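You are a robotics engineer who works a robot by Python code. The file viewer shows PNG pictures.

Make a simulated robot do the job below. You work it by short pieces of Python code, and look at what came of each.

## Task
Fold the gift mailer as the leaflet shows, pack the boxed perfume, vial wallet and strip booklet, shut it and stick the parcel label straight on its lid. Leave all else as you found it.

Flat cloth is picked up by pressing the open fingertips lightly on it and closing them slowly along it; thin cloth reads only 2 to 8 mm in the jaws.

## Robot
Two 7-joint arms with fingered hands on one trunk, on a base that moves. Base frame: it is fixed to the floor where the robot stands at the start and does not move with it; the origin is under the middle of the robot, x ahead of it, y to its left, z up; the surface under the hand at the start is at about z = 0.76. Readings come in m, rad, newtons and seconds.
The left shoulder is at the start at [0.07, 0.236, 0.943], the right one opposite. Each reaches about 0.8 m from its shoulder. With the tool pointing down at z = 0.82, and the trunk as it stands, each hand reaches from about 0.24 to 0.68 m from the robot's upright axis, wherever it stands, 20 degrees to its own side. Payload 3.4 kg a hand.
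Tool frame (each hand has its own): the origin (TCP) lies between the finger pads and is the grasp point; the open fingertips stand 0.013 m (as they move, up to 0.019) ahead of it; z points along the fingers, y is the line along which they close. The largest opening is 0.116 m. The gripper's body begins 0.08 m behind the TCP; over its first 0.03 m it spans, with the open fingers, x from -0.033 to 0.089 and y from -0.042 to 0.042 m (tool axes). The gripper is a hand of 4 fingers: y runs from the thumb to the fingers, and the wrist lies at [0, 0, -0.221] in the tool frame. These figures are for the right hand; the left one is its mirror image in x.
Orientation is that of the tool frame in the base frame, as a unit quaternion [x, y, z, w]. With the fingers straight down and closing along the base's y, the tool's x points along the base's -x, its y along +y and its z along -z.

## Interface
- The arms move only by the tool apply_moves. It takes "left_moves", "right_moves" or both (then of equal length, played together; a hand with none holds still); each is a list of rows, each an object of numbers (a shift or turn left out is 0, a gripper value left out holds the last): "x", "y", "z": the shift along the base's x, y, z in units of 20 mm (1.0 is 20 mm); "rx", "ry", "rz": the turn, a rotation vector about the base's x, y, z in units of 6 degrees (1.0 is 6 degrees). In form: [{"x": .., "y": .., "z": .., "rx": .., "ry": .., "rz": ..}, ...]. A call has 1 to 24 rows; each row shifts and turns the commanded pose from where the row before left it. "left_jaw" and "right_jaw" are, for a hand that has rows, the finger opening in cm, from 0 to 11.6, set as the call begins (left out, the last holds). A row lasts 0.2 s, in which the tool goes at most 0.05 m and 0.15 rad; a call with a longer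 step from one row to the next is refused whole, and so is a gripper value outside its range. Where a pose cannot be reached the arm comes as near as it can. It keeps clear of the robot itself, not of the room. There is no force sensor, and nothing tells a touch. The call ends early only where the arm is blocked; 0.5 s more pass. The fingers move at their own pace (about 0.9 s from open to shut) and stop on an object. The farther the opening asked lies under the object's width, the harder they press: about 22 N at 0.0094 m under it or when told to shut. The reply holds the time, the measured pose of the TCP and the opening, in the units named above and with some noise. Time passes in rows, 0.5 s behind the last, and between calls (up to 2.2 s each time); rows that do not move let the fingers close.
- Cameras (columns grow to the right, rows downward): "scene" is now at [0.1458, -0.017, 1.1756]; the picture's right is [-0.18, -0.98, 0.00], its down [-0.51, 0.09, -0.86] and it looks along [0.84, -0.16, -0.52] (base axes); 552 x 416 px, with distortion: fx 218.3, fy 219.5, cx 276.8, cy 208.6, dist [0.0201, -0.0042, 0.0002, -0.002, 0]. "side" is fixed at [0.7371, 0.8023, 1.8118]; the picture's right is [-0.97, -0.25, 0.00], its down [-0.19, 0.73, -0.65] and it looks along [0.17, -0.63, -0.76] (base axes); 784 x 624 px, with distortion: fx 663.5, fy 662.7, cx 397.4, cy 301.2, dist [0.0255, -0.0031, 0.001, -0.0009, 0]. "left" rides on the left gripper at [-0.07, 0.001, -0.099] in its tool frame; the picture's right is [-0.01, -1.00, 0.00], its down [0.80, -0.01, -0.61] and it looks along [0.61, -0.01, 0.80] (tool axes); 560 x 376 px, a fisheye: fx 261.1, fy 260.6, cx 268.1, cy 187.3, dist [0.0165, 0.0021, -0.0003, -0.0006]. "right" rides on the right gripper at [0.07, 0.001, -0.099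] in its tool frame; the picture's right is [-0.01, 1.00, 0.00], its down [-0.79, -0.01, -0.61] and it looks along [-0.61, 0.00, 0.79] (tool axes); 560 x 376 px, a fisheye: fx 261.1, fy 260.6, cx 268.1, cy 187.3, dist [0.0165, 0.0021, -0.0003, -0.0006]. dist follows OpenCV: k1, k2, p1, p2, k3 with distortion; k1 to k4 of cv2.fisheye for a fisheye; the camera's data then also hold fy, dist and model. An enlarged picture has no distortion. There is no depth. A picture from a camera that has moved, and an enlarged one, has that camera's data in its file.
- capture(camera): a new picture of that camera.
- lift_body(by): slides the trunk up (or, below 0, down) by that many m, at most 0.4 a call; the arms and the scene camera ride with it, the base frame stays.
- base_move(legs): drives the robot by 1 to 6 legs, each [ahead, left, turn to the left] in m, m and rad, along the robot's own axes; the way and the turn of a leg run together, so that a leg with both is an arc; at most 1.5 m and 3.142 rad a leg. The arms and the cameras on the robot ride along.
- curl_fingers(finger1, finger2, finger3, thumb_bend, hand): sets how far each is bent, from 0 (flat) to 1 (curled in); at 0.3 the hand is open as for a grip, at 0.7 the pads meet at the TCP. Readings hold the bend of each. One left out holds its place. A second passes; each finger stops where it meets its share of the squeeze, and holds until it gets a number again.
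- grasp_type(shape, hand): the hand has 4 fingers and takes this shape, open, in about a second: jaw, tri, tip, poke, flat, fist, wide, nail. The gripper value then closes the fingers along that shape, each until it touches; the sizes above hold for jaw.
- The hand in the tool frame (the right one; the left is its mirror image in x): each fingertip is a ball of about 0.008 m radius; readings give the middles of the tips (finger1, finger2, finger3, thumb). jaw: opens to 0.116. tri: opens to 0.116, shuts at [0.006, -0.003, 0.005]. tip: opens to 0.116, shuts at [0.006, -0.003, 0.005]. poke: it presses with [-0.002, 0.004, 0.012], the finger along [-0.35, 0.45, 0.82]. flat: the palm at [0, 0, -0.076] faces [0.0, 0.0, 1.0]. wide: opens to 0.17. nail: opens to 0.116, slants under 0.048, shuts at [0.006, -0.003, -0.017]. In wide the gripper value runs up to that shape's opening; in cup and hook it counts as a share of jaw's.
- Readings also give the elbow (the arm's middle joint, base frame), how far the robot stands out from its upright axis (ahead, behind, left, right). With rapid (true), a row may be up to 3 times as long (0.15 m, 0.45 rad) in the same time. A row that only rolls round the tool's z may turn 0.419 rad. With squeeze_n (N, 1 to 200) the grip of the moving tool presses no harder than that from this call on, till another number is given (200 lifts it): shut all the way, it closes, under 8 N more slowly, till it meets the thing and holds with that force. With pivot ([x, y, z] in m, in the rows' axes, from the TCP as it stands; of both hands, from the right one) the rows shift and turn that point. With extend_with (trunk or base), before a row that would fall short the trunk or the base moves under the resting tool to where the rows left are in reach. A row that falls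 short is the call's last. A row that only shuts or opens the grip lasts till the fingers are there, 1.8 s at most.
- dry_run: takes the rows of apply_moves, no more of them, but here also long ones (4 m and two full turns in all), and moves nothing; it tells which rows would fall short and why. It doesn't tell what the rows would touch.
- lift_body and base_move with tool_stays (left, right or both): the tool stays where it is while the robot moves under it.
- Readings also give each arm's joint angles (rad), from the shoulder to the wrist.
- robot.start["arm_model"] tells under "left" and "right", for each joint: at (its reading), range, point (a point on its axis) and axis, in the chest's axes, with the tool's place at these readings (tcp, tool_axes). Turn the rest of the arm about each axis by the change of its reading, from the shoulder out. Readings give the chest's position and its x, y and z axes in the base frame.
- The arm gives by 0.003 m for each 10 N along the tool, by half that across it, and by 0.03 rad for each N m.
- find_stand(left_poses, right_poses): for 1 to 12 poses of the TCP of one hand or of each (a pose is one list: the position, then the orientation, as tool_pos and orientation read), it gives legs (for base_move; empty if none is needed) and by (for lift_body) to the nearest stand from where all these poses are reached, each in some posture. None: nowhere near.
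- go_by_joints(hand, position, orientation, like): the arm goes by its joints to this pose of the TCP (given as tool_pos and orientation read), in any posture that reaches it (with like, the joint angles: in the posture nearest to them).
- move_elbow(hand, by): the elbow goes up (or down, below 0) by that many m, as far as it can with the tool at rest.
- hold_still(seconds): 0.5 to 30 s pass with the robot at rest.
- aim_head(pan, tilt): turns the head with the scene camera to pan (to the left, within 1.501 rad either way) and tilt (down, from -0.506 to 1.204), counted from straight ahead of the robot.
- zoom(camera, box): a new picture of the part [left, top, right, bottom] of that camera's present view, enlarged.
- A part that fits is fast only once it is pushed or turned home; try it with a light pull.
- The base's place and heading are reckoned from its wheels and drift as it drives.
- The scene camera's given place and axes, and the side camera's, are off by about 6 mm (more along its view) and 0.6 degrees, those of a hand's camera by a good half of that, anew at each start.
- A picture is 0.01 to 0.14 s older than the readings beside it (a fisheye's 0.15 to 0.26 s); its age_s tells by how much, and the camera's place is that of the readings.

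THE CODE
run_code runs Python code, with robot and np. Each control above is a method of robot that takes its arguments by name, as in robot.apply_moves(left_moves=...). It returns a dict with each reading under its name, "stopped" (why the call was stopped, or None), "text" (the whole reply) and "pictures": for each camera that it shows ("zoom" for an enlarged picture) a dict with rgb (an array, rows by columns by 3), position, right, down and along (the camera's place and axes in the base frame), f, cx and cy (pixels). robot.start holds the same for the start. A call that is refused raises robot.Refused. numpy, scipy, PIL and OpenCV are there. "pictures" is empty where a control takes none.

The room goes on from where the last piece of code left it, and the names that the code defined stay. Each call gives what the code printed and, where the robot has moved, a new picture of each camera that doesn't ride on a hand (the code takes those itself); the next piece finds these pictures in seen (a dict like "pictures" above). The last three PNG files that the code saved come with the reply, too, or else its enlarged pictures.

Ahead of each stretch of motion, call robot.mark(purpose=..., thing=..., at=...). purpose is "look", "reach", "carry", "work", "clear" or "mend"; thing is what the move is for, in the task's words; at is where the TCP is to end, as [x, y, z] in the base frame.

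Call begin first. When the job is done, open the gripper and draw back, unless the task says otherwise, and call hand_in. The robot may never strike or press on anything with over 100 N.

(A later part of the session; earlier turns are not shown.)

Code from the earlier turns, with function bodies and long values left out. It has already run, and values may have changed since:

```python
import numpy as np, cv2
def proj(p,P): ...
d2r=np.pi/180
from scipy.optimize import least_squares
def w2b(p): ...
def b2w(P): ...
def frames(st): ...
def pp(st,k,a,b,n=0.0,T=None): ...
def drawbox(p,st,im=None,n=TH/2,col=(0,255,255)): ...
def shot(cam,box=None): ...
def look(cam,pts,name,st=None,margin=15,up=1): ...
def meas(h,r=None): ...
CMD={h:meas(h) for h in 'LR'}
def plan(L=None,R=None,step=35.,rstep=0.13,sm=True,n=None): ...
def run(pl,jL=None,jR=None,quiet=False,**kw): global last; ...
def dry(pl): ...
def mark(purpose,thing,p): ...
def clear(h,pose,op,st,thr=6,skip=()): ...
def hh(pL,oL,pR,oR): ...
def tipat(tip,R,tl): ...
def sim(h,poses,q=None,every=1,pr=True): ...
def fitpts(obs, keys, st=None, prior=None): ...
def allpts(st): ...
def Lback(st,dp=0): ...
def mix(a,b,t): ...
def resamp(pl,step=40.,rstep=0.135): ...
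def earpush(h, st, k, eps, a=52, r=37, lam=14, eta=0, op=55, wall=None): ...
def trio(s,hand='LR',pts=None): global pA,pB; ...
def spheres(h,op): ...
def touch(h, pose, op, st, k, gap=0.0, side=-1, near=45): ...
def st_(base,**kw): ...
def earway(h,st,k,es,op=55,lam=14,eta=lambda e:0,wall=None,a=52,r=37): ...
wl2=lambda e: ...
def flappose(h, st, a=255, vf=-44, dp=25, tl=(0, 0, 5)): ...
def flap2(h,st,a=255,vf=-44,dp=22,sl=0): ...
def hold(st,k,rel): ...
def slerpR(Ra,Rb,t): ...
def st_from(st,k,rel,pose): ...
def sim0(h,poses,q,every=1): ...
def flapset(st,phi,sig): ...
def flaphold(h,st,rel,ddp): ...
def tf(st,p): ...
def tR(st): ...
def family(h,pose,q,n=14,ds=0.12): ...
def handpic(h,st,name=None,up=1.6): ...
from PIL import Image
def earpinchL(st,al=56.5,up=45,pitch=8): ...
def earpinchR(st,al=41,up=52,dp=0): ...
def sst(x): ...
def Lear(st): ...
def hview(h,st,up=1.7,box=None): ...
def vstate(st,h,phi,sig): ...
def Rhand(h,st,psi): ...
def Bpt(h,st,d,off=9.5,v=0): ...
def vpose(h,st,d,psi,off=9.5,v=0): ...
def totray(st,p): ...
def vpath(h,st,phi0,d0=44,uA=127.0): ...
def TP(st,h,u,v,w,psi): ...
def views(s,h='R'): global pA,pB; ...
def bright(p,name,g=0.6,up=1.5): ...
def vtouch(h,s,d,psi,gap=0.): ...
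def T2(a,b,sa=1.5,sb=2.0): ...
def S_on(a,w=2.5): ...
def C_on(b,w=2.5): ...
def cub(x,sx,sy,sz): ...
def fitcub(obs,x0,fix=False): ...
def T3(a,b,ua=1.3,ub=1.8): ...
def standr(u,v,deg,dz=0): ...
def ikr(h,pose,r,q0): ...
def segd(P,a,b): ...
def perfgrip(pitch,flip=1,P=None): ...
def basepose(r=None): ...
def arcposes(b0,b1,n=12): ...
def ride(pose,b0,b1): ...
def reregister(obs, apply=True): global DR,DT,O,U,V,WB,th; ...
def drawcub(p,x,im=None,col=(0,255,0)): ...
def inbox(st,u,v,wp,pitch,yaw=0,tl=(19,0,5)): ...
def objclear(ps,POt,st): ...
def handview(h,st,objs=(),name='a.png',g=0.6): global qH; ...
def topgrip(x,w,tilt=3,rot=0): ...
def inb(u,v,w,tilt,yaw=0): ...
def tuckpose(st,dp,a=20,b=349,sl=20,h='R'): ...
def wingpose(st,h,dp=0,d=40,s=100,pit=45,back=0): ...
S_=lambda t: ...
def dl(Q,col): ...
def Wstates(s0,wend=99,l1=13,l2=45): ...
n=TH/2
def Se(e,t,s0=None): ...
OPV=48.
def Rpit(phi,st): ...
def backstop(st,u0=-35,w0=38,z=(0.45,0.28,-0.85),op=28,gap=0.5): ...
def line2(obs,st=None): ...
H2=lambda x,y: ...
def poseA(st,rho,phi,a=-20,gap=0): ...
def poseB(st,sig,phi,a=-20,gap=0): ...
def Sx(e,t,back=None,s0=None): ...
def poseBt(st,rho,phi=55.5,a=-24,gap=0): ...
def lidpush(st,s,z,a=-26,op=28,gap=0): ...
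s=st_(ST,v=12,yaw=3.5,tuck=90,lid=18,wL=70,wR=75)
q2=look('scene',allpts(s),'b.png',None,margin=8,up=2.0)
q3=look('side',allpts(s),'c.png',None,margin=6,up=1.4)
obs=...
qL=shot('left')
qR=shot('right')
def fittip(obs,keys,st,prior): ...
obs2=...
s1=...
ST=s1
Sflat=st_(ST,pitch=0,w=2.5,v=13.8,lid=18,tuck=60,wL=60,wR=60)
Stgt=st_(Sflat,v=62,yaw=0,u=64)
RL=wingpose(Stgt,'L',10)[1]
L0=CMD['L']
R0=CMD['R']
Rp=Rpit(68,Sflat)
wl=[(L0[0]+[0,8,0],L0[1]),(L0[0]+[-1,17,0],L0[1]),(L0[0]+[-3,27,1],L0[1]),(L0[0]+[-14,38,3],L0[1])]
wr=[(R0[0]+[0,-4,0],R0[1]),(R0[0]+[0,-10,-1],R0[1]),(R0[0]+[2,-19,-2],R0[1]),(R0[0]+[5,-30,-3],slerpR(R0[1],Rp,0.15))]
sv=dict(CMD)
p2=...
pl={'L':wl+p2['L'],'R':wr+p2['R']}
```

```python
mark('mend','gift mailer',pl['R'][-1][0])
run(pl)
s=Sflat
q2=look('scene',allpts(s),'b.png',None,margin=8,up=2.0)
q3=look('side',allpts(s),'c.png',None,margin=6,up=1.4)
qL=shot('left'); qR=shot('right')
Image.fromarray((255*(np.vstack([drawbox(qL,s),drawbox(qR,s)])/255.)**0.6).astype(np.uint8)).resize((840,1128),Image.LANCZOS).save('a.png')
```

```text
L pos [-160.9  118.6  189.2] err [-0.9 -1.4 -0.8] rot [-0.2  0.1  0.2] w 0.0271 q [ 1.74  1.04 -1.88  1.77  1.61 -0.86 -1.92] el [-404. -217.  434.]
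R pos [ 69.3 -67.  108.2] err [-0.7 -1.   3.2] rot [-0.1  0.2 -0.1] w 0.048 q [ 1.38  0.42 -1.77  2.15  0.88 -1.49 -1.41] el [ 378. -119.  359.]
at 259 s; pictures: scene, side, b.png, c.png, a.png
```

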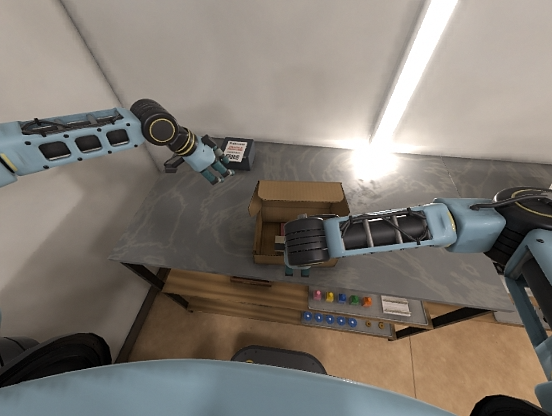

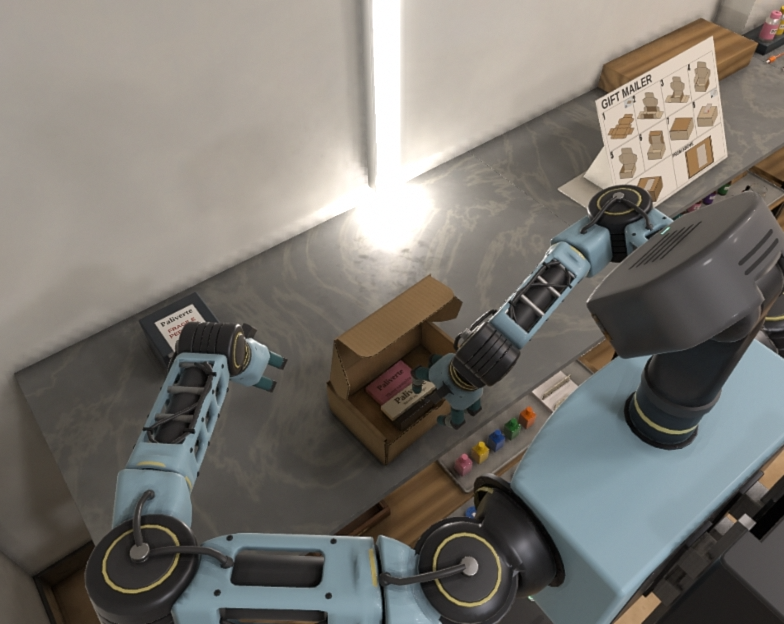

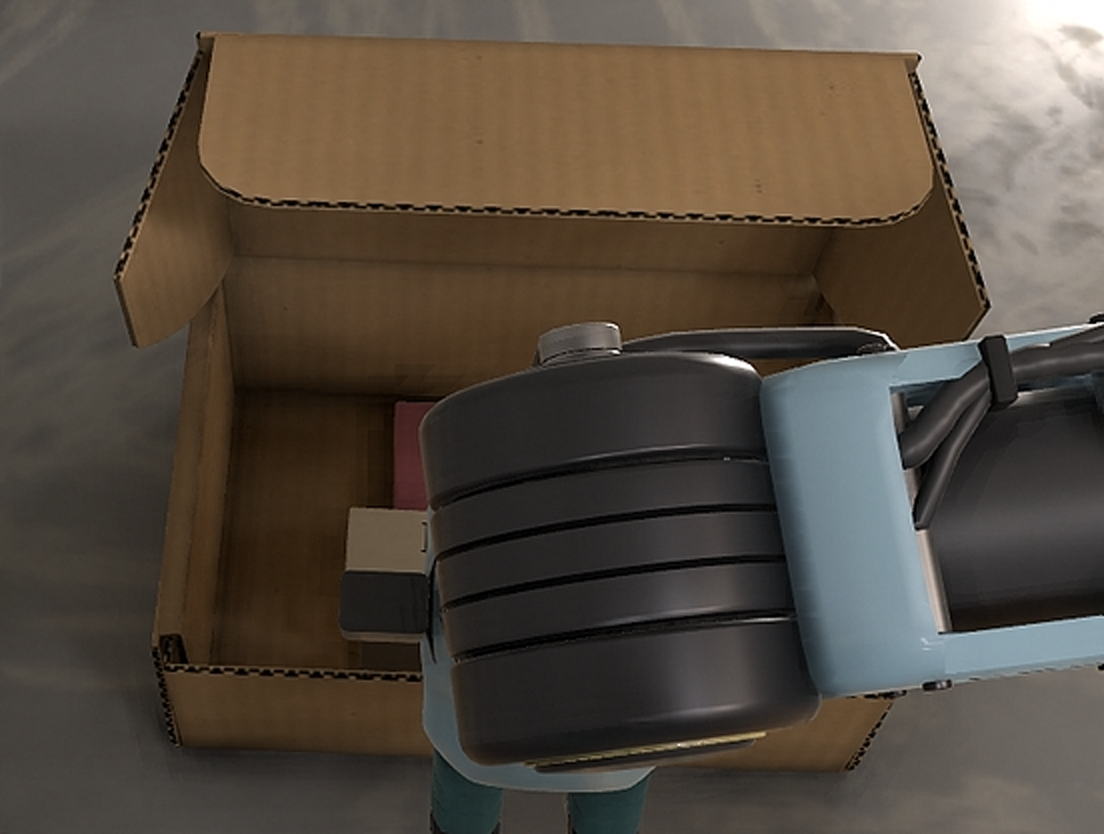

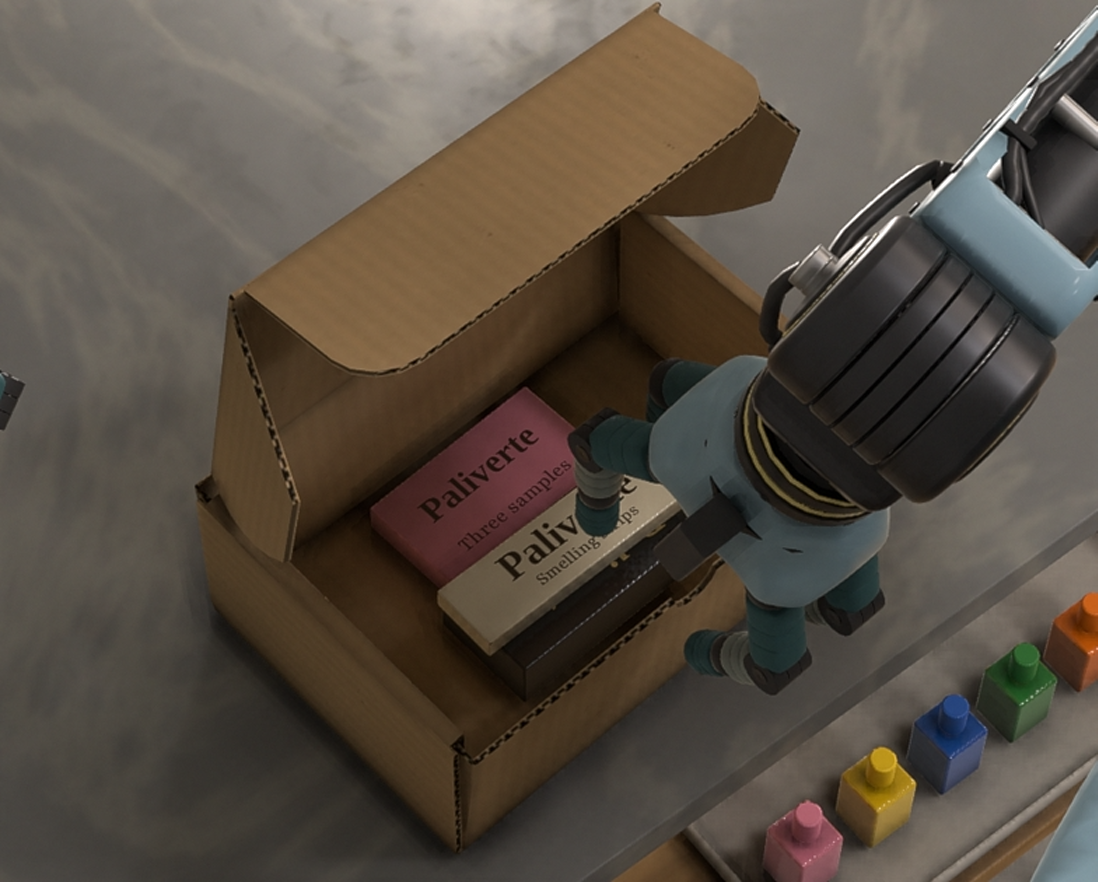

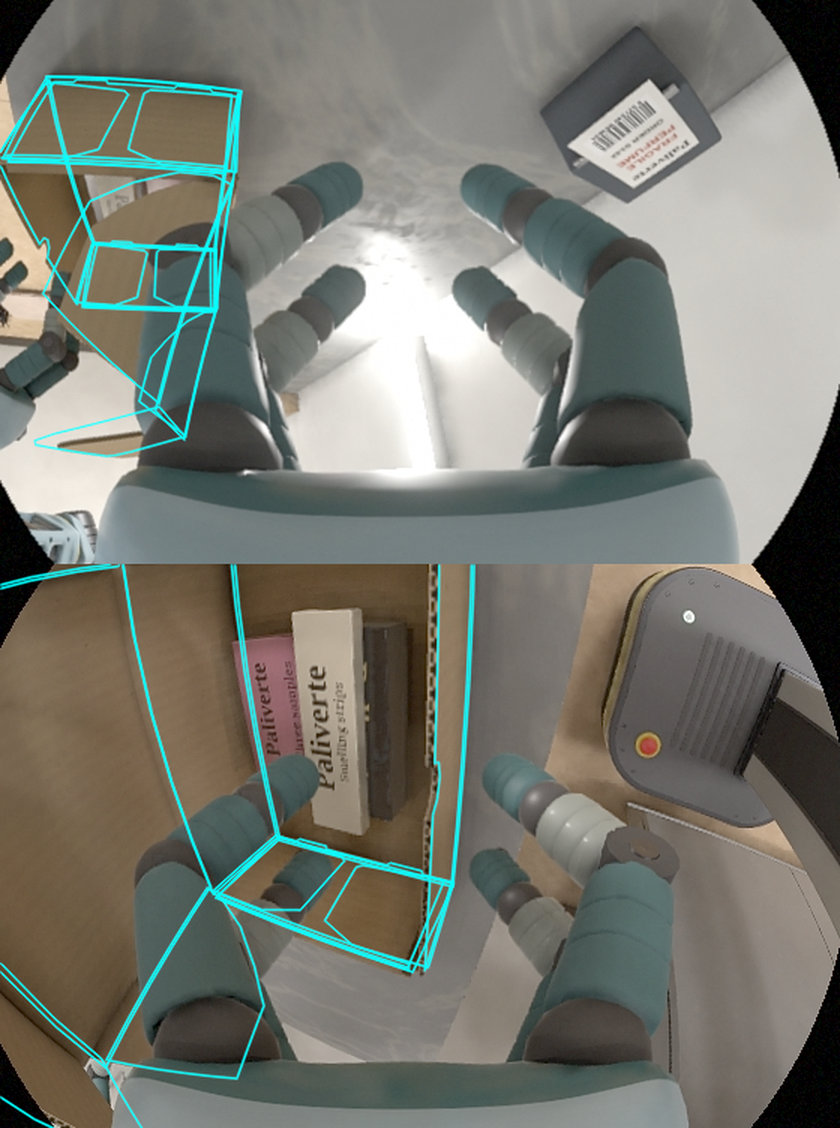

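```python
obs=[(q3,(231,298),'lid',-106,297,0),(q3,(658,5),'lid',106,297,0),(q3,(296,503),'wL',-175,269,0),(q3,(288,560),'wL',-175,219,0),(q3,(798,130),'wR',175,269,0),(q3,(771,200),'wR',175,219,0),
(q3,(198,488),'back',-113.5,154,0),(q3,(352,372),'tuck',-95,366.5,-n),(q3,(470,760),'front',-113.5,-152.5,0),(q3,(461,851),'base',-117,-75.5,-n),
(q2,(199,35),'lid',-106,297,0),(q2,(918,56),'lid',106,297,0),(q2,(116,279),'wL',-175,269,0),(q2,(136,346),'wL',-175,219,0),(q2,(987,307),'wR',175,269,0),
(q2,(161,667),'front',-113.5,-152.5,0),(q2,(176,745),'base',-117,-75.5,-n),(q2,(850,770),'base',117,-75.5,-n),(q2,(262,202),'tuck',-81,372.5,0),(q2,(860,222),'tuck',81,372.5,0)]
s1=fittip(obs,['u','v','yaw','front','back','lid','wL','wR','tuck'],st_(Sflat,back=87.,front=85.),np.array([.01,.01,.01,.2,.1,.01,.01,.01,.01]))
Image.fromarray(drawbox(q2,s1)).save('b.png'); Image.fromarray(drawbox(q3,s1)).save('c.png')
ST=s1
```

```text
{'u': 63.6, 'v': 14.2, 'yaw': 5.2, 'front': 85.3, 'back': 87.1, 'lid': 13.7, 'wL': 72.3, 'wR': 72.8, 'tuck': 66.4} res [-0.8  1.  -0.1  0.2  0.2 -0.7 -0.2 -0.   0.1  0.8  0.7 -0.6 -0.3  0.1  8.7  0.6  0.4  0.8 -2.1  1.8 -0.5  0.3  0.2  0.3  0.2 -1.1 -0.  -0.4 -0.5 -1.1  1.4
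 -0.7 -0.2  0.1 -0.1 -0.   0.  -0.1  4.6 -0.4]
at 259 s; pictures: b.png, c.png
```

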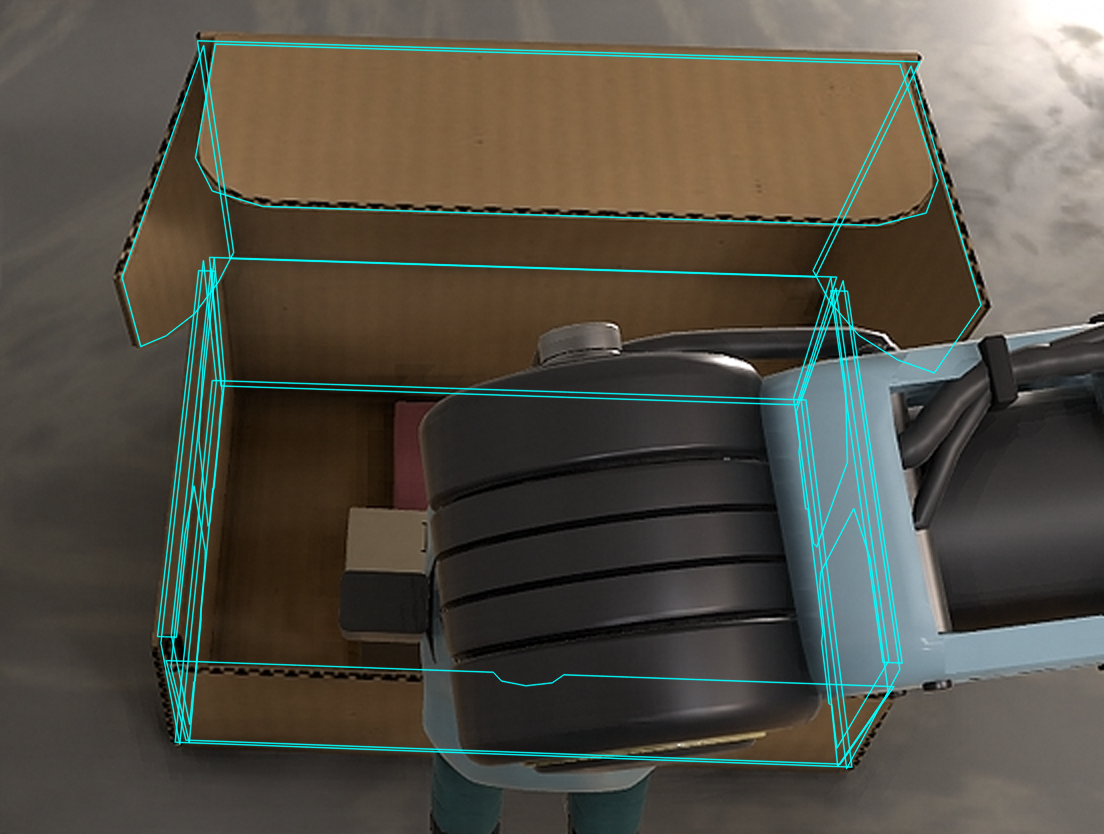

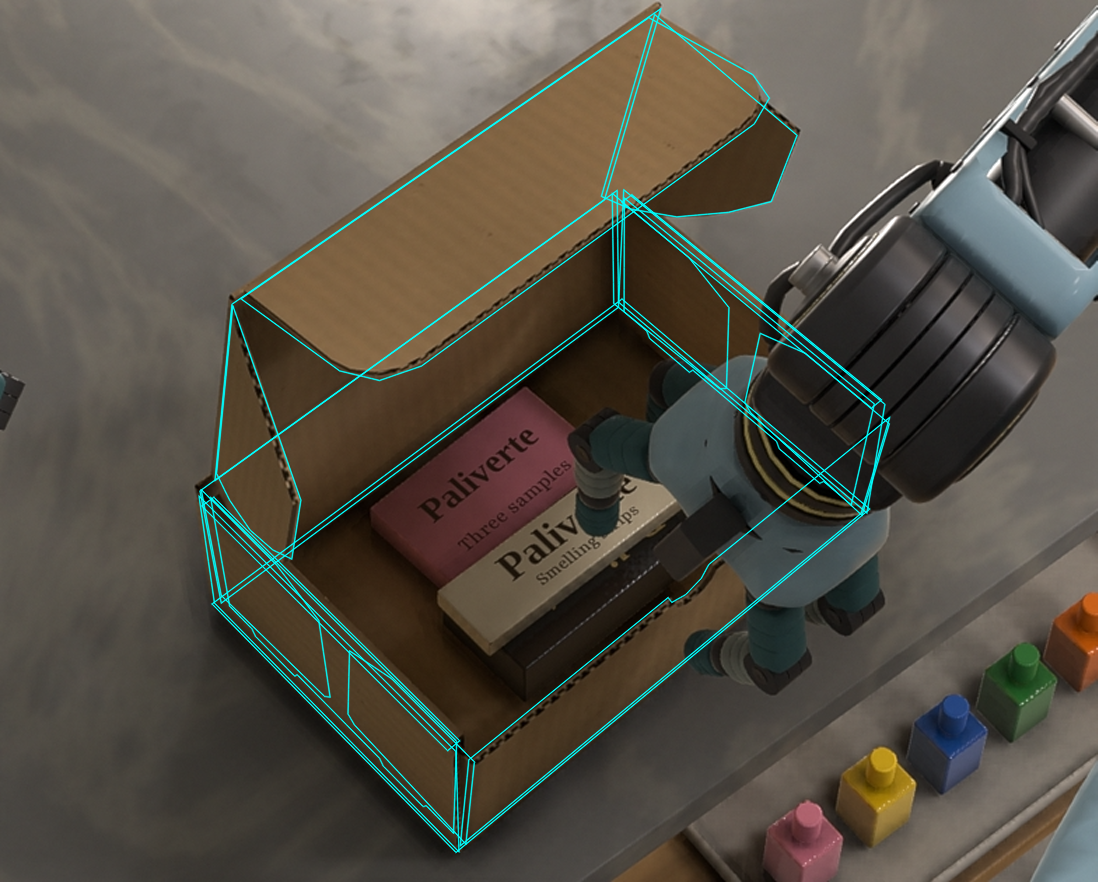

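```python
Stgt=st_(ST,v=56,yaw=0,u=62)
def pushpose(st,gap=0,hh_=48): return tipat(pp(st,'front',0,-75.5-hh_,-9.8-gap),Rpit(68,st),(0,OPV/2+7,5))
PP=[pushpose(mix(ST,Stgt,t)) for t in np.linspace(0,1,6)]
print([clear('R',ps,OPV,mix(ST,Stgt,t),12) for ps,t in zip(PP,np.linspace(0,1,6))][:1],PP[0][0].round(0),PP[-1][0].round(0))
WK=dict(d=40,s=96,pit=38)
def Wst2(s0,e1=47.,wend=98):
    out=[]; e0=180-s0['back']-s0['lid']
    for w,e,dp in ((s0['wL'],e0,12),(80,e0-0.5,6),(89,e0-1.5,1),(wend,e0-4,-5)):
        out.append((st_(s0,wL=w,wR=w,lid=180-s0['back']-e),dp))
    for t in np.linspace(0,1,6)[1:]:
        b=s0['back']+(88.5-s0['back'])*t; out.append((st_(s0,wL=wend,wR=wend,back=b,lid=180-b-(e0-4+(e1-e0+4)*t)),-5))
    return out
WS=Wst2(Stgt); WP={h:[wingpose(s,h,dp,**WK) for s,dp in WS] for h in 'LR'}
for h in 'LR':
    for (s,dp),ps in zip(WS,WP[h]): print(h,round(s['wL']),round(180-s['back']-s['lid']),ps[0].round(0),clear(h,ps,3,s,15,skip=('w'+h,)),clear(h,ps,36,s,9,skip=('w'+h,)))
def wpre(st,h,out,dp=12):
    p,R=wingpose(st,h,dp,**WK); Rt,_=frames(st)['w'+h]; sg=1 if h=='R' else -1
    return p+Rt@np.array([sg*out,out*0.25,0]),R
pre={h:wpre(Stgt,h,62) for h in 'LR'}
sv=dict(CMD); CMD['R']=PP[-1]
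wr=[(PP[-1][0]+[0,-8,42],PP[-1][1]),(np.array([150,-25,150.]),slerpR(PP[-1][1],pre['R'][1],0.6)),pre['R'],WP['R'][0]]
wl=[(np.array([-165,45,180.]),slerpR(CMD['L'][1],pre['L'][1],0.45)),(np.array([-100,5,170.]),slerpR(CMD['L'][1],pre['L'][1],0.9)),pre['L'],WP['L'][0]]
pl=plan(L=wl,R=wr,step=30,rstep=0.125); CMD.update(sv)
for h,op in (('L',36),('R',40)): print(h,pre[h][0].round(0),len(pl[h]),[(i,c) for i,c in enumerate([clear(h,ps,op,Stgt,12) for ps in pl[h]]) if c]); Q=sim(h,([] if h=='L' else PP)+pl[h]+WP[h],every=4)
```

```text
[{'front': (0.3, 'tip')}] [ 69. -48.  67.] [62. -6. 67.]
L 72 79 [-57.  76. 172.] {'tuck': (12.3, 'fing')} {}
L 80 79 [-51.  74. 171.] {'tuck': (11.7, 'fing')} {}
L 89 78 [-45.  71. 170.] {'tuck': (10.4, 'fing')} {}
L 98 75 [-38.  68. 167.] {'tuck': (9.3, 'fing')} {}
L 98 70 [-38.  60. 160.] {'tuck': (9.3, 'fing')} {}
L 98 64 [-38.  52. 152.] {'tuck': (9.3, 'fing')} {}
L 98 58 [-38.  45. 144.] {'tuck': (9.3, 'fing')} {}
L 98 53 [-38.  39. 135.] {'tuck': (9.3, 'fing')} {}
L 98 47 [-38.  34. 125.] {'front': (10.6, 'fing'), 'tuck': (9.3, 'fing'), 'feL': (13.4, 'fing'), 'outL': (10.8, 'fing'), 'spL': (11.2, 'fing'), 'inL': (14.2, 'fing')} {}
R 72 79 [181.  76. 172.] {'tuck': (12.3, 'fing')} {}
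R 80 79 [175.  74. 171.] {'tuck': (11.7, 'fing')} {}
R 89 78 [169.  71. 170.] {'tuck': (10.4, 'fing')} {}
R 98 75 [162.  68. 167.] {'tuck': (9.3, 'fing')} {}
R 98 70 [162.  60. 160.] {'tuck': (9.3, 'fing')} {}
R 98 64 [162.  52. 152.] {'tuck': (9.3, 'fing')} {}
R 98 58 [162.  45. 144.] {'tuck': (9.3, 'fing')} {}
R 98 53 [162.  39. 135.] {'tuck': (9.3, 'fing')} {}
R 98 47 [162.  34. 125.] {'front': (10.6, 'fing'), 'tuck': (9.3, 'fing'), 'feR': (13.4, 'fing'), 'outR': (10.8, 'fing'), 'spR': (11.2, 'fing'), 'inR': (14.2, 'fing')} {}
L [-75.  15. 176.] 16 []
0 [ 1.71  1.11 -1.87  1.87  1.5  -0.81 -1.78] m 0.65 el [-414. -230.  428.] 
4 [ 1.52  1.34 -1.78  2.23  0.91 -0.71 -1.12] m 0.28 el [-442. -288.  406.] 
8 [ 1.23  1.31 -1.7   2.45  0.21 -0.92 -0.37] m 0.06 el [-438. -285.  380.] 
12 [ 1.02  0.98 -1.63  2.42 -0.12 -1.36 -0.03] m 0.09 el [-392. -226.  322.] 
16 [ 1.02  0.84 -1.53  2.21 -0.05 -1.29 -0.08] m 0.30 el [-366. -201.  310.] 
20 [ 0.86  0.66 -1.57  2.13 -0.4  -1.51  0.07] m 0.38 el [-328. -199.  265.] 
24 [ 0.61  0.59 -1.64  1.85 -1.08 -1.52  0.33] m 0.49 el [-309. -238.  215.] 
R [199.  14. 176.] 16 [(0, {'front': (-0.8, 'tip')}), (1, {'front': (8.3, 'nail')})]
0 [ 1.32  0.41 -1.83  2.03  0.81 -1.39 -1.46] m 0.48 el [ 373. -119.  345.] 
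4 [ 1.31  0.36 -1.78  1.9   0.85 -1.39 -1.48] m 0.62 el [ 361. -116.  343.] 
8 [ 1.34  0.54 -1.71  2.12  0.78 -1.41 -1.24] m 0.39 el [ 405. -129.  357.] 
12 [ 1.21  0.81 -1.67  2.38  0.44 -1.37 -0.83] m 0.14 el [ 469. -176.  341.] 
16 [ 1.02  0.99 -1.6   2.48  0.08 -1.33 -0.42] m 0.03 el [ 504. -223.  325.] 
20 [ 0.91  0.96 -1.47  2.34 -0.1  -1.31 -0.1 ] m 0.17 el [ 498. -227.  308.] 
24 [ 0.87  0.78 -1.43  2.21 -0.15 -1.41 -0.08] m 0.30 el [ 463. -205.  283.] 
28 [ 0.65  0.7  -1.55  2.06 -0.8  -1.46  0.17] m 0.45 el [ 445. -233.  236.] 
30 [ 0.54  0.64 -1.57  1.88 -1.13 -1.47  0.33] m 0.54 el [ 431. -250.  214.]
at 259 s; pictures: none, as the robot has not moved
```

```python
def wpre(st,h,out,dp=14):
    p,R=wingpose(st,h,dp,**WK); Rt,_=frames(st)['w'+h]; sg=1 if h=='R' else -1
    return p+Rt@np.array([sg*out,0,0]),R
pre={h:wpre(Stgt,h,62) for h in 'LR'}
app=plan(R=[pushpose(ST,gap=9,hh_=54),PP[0]],step=16)['R']
push=app+PP[1:]
sv=dict(CMD); CMD['R']=PP[-1]
r2=plan(R=[(PP[-1][0]+[2,-10,46],PP[-1][1]),(np.array([135,-12,142.]),slerpR(PP[-1][1],pre['R'][1],0.62)),pre['R']],step=30,rstep=0.125)['R']; CMD.update(sv)
Rr=push+r2
Ll=plan(L=[(np.array([-160,50,170.]),slerpR(CMD['L'][1],pre['L'][1],0.45)),(np.array([-105,10,163.]),slerpR(CMD['L'][1],pre['L'][1],0.9)),pre['L']],n=len(Rr))['L']
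pl={'L':Ll,'R':Rr}; print(len(push),len(Rr),len(Ll))
sts=[ST]*len(app)+[mix(ST,Stgt,t) for t in np.linspace(0,1,6)[1:]]+[Stgt]*len(r2)
for h,op in (('L',36),('R',48)): print(h,pre[h][0].round(0),[(i,c) for i,c in enumerate([clear(h,ps,op,s,12) for ps,s in zip(pl[h],sts)]) if c]); Q=sim(h,pl[h],every=5)
print(min(hh(a,36,b,48)[0] for a,b in zip(Ll,Rr)))
d=dry(pl)
```

```text
8 23 23
L [-75.  18. 161.] []
0 [ 1.71  1.07 -1.86  1.82  1.54 -0.83 -1.84] m 0.69 el [-409. -222.  429.] 
5 [ 1.53  1.25 -1.75  2.09  1.14 -0.74 -1.4 ] m 0.43 el [-432. -264.  407.] 
10 [ 1.31  1.34 -1.65  2.29  0.65 -0.75 -0.86] m 0.22 el [-441. -289.  391.] 
15 [ 1.09  1.28 -1.58  2.42  0.19 -0.94 -0.38] m 0.09 el [-436. -283.  368.] 
20 [ 0.9   1.08 -1.53  2.45 -0.13 -1.26 -0.1 ] m 0.07 el [-410. -255.  321.] 
22 [ 0.84  0.93 -1.51  2.39 -0.21 -1.4  -0.05] m 0.12 el [-384. -236.  294.] 
R [198.  17. 161.] [(1, {'front': (9.4, 'tip')}), (2, {'front': (0.3, 'tip')}), (3, {'front': (0.3, 'tip')}), (4, {'front': (0.3, 'tip')}), (5, {'front': (0.3, 'tip')}), (6, {'front': (0.3, 'tip')}), (7, {'front': (0.3, 'tip')}), (8, {'front': (3.8, 'tip')}), (9, {'front': (9.8, 'nail')})]
0 [ 1.36  0.42 -1.8   2.12  0.85 -1.45 -1.42] m 0.40 el [ 375. -117.  356.] 
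5 [ 1.32  0.38 -1.8   1.93  0.84 -1.39 -1.48] m 0.58 el [ 364. -117.  344.] 
10 [ 1.35  0.51 -1.71  2.1   0.8  -1.42 -1.25] m 0.41 el [ 399. -126.  357.] 
15 [ 1.18  0.78 -1.67  2.34  0.36 -1.38 -0.74] m 0.17 el [ 462. -174.  332.] 
20 [ 0.93  0.96 -1.57  2.42 -0.08 -1.36 -0.24] m 0.09 el [ 497. -226.  308.] 
22 [ 0.84  0.99 -1.51  2.41 -0.21 -1.38 -0.03] m 0.10 el [ 504. -241.  302.] 
136.9
dry 23 every row is in reach
left fingertips at the last pose, as now bent (base frame): [[0.967, 0.252, 0.897], [0.979, 0.24, 0.931], [1.009, 0.275, 0.932], [0.996, 0.285, 0.898]]
right fingertips at the last pose, as now bent (base frame): [[0.831, 0.078, 0.899], [0.846, 0.068, 0.933], [0.81, 0.015, 0.933], [0.796, 0.025, 0.899]]
at 259 s; pictures: scene, side
```

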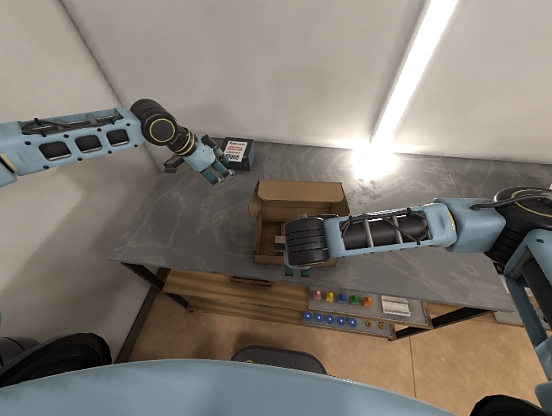

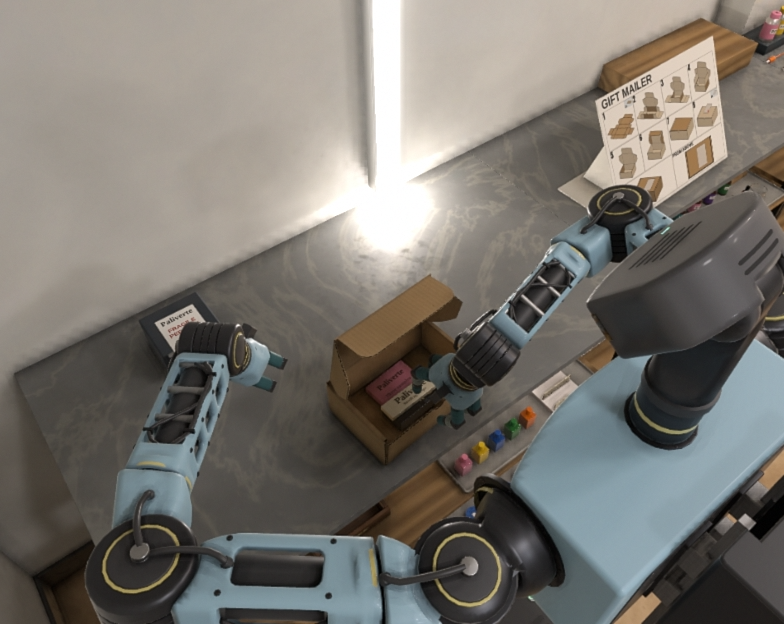

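```python
mark('mend','gift mailer',PP[-1][0])
run({h:pl[h][:8] for h in 'LR'})
s=Stgt
q2=look('scene',allpts(s),None,None,margin=8,up=2.0)
q3=look('side',allpts(s),None,None,margin=6,up=1.4)
Image.fromarray(drawbox(q2,s)).save('b.png'); Image.fromarray(drawbox(q3,s)).save('c.png')
qL=shot('left'); qR=shot('right')
Image.fromarray((255*(np.vstack([drawbox(qL,s),drawbox(qR,s)])/255.)**0.6).astype(np.uint8)).resize((840,1128),Image.LANCZOS).save('a.png')
```

```text
L pos [-158.    65.4  175.6] err [-0.3 -1.5  0.6] rot [-0.3  0.  -0.1] w 0.0271 q [ 1.65  1.29 -1.92  2.18  0.96 -0.7  -1.15] el [-437. -276.  417.]
R pos [62.1 -6.1 69.5] err [0.1 0.3 2.2] rot [0.1 0.3 0. ] w 0.0485 q [ 1.32  0.35 -1.78  1.87  0.86 -1.38 -1.48] el [ 358. -118.  343.]
at 262 s; pictures: scene, side, b.png, c.png, a.png
```

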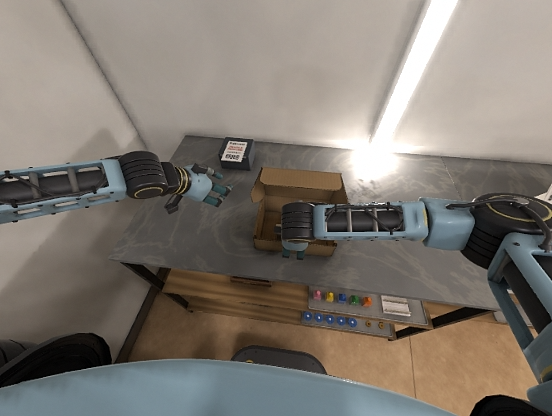

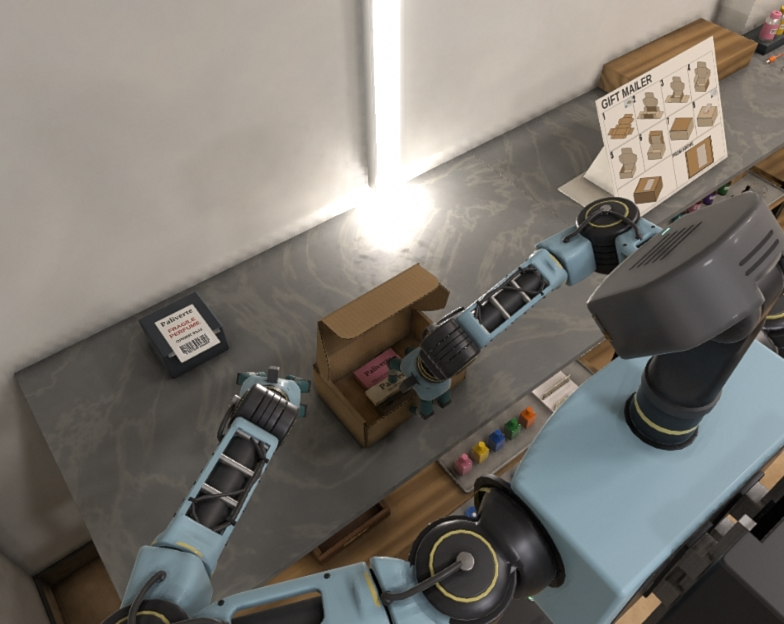

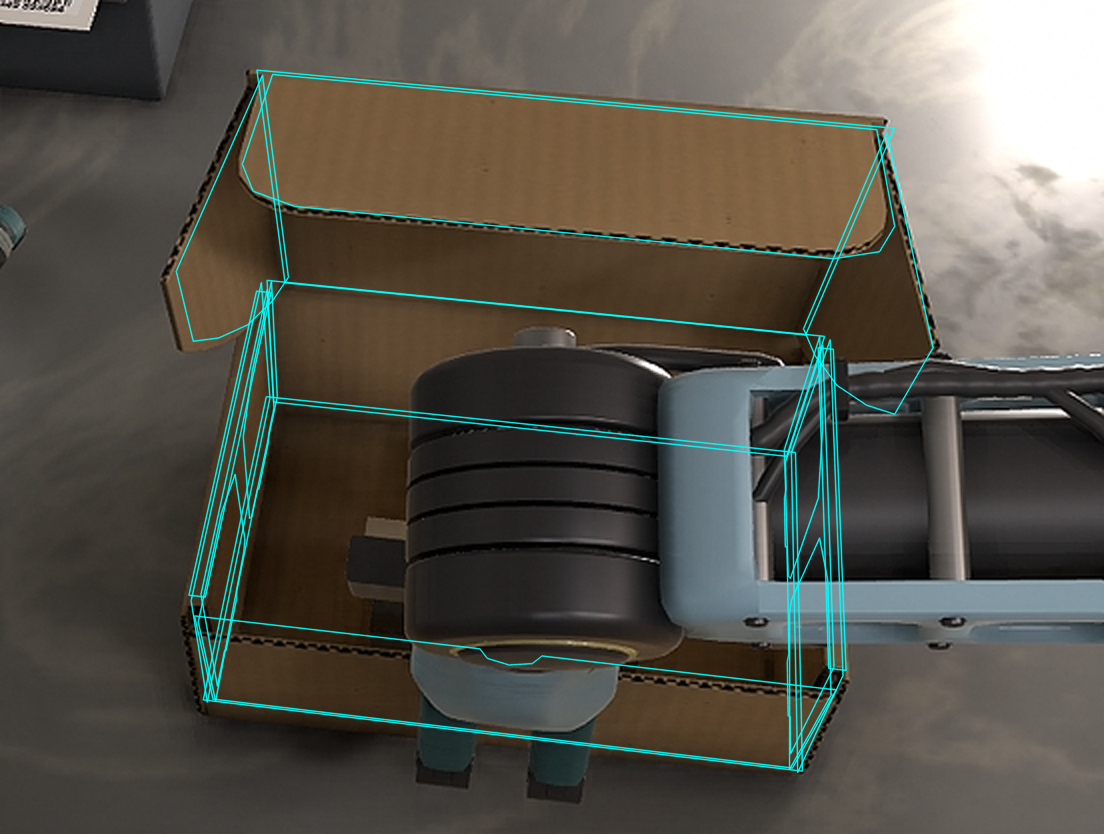

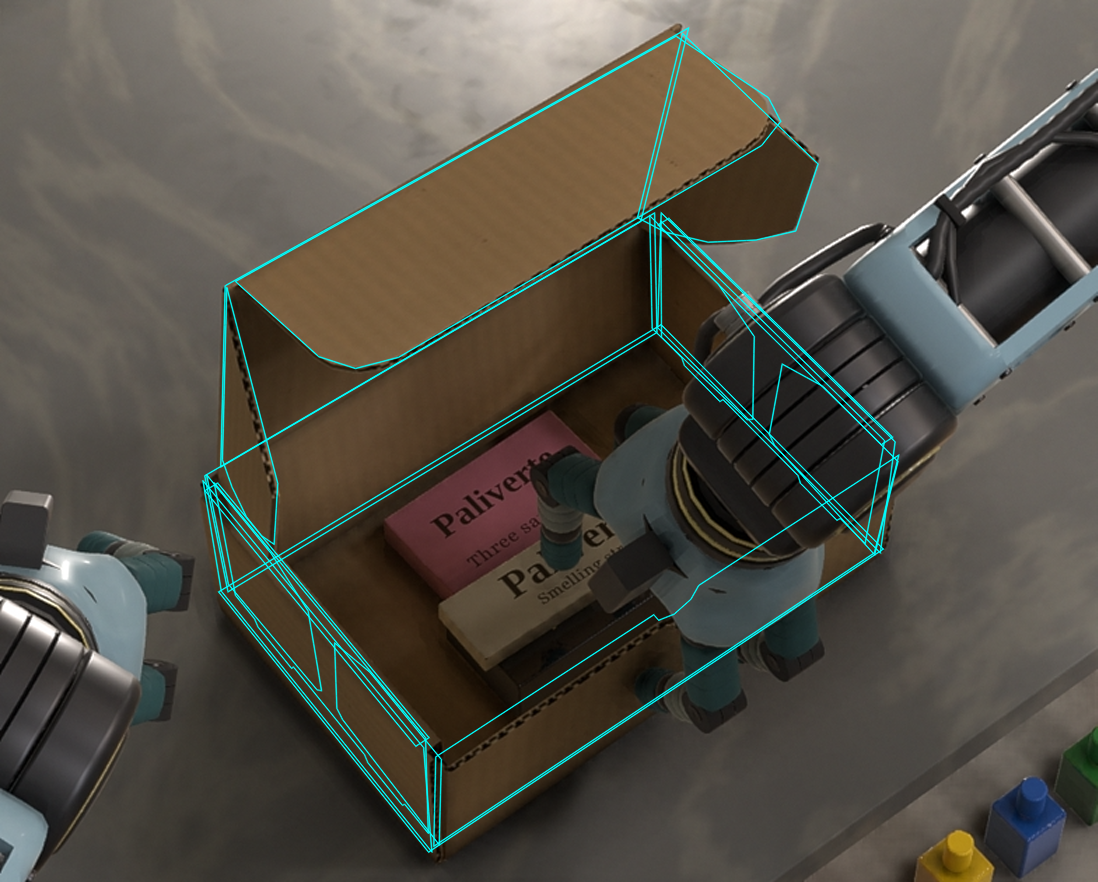

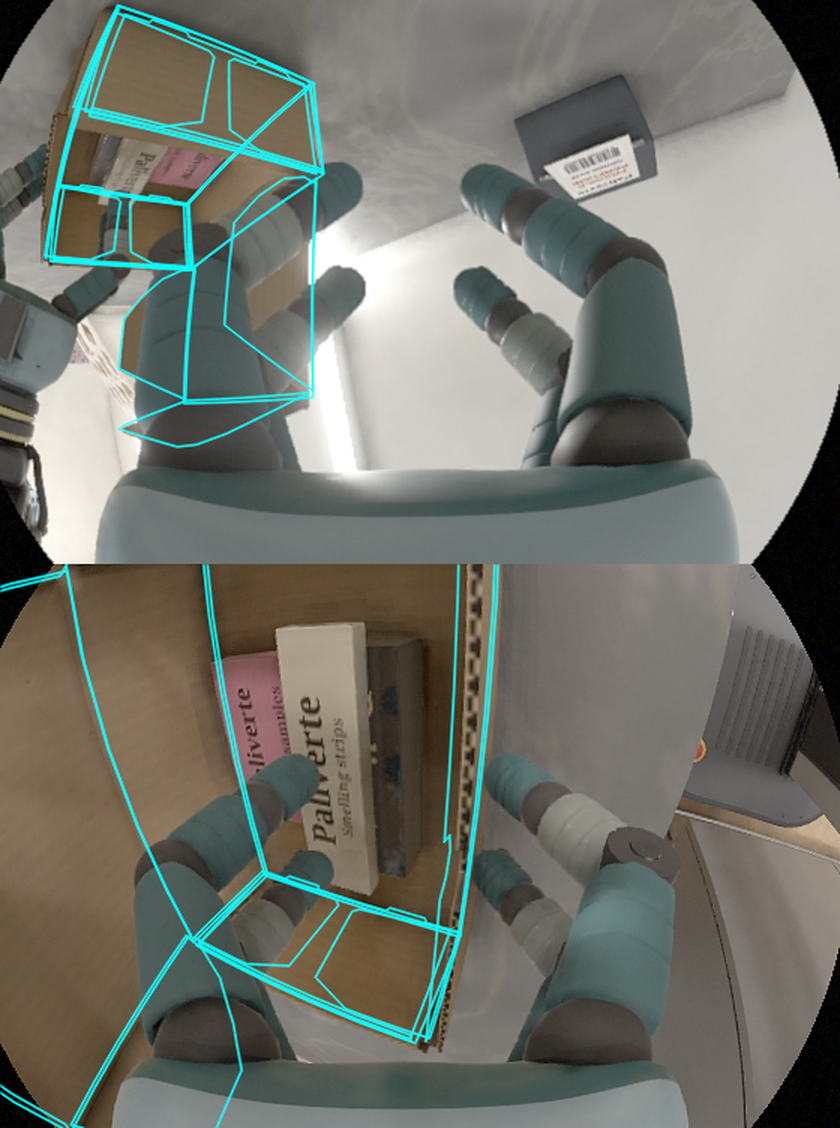

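```python
ST=st_(Stgt,u=62.,v=53.6,yaw=1.1)
pre={h:wpre(ST,h,62) for h in 'LR'}
pl=plan(R=[(PP[-1][0]+[2,-11,46],PP[-1][1]),(np.array([135,-14,142.]),slerpR(PP[-1][1],pre['R'][1],0.62)),pre['R']],L=[(np.array([-125,12,164.]),slerpR(CMD['L'][1],pre['L'][1],0.65)),pre['L']],step=30,rstep=0.125)
for h,op in (('L',42),('R',48)): print(h,pre[h][0].round(0),[(i,c) for i,c in enumerate([clear(h,ps,op,ST,12) for ps in pl[h]]) if c])
d=dry(pl); assert 'every row' in d['text']
mark('mend','gift mailer lid wings',pre['R'][0])
run(pl,jL=4.2)
q2=look('scene',allpts(ST),'b.png',None,margin=8,up=2.0)
q3=look('side',allpts(ST),'c.png',None,margin=6,up=1.4)
qL=shot('left'); qR=shot('right')
Image.fromarray((255*(np.vstack([drawbox(qL,ST),drawbox(qR,ST)])/255.)**0.6).astype(np.uint8)).resize((840,1128),Image.LANCZOS).save('a.png')
```

```text
L [-75.  13. 161.] []
R [199.  18. 161.] [(0, {'front': (1.7, 'tip')}), (1, {'front': (9.3, 'nail')})]
dry 14 every row is in reach
left fingertips at the last pose, as now bent (base frame): [[0.962, 0.254, 0.897], [0.975, 0.243, 0.931], [1.004, 0.278, 0.932], [0.991, 0.288, 0.898]]
right fingertips at the last pose, as now bent (base frame): [[0.831, 0.078, 0.899], [0.846, 0.068, 0.933], [0.81, 0.014, 0.933], [0.796, 0.023, 0.899]]
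L pos [-74.2  11.5 159.1] err [ 0.4 -1.1 -1.7] rot [-0.2  0.2 -0.1] w 0.0414 q [ 1.23  0.89 -1.9   2.41 -0.13 -1.48  0.18] el [-376. -200.  340.]
R pos [200.7  14.4 161.2] err [ 1.6 -3.2  0.5] rot [0.3 0.2 0.2] w 0.0486 q [ 0.95  1.02 -1.63  2.43 -0.2  -1.36  0.02] el [ 508. -235.  316.]
at 266 s; pictures: scene, side, b.png, c.png, a.png
```

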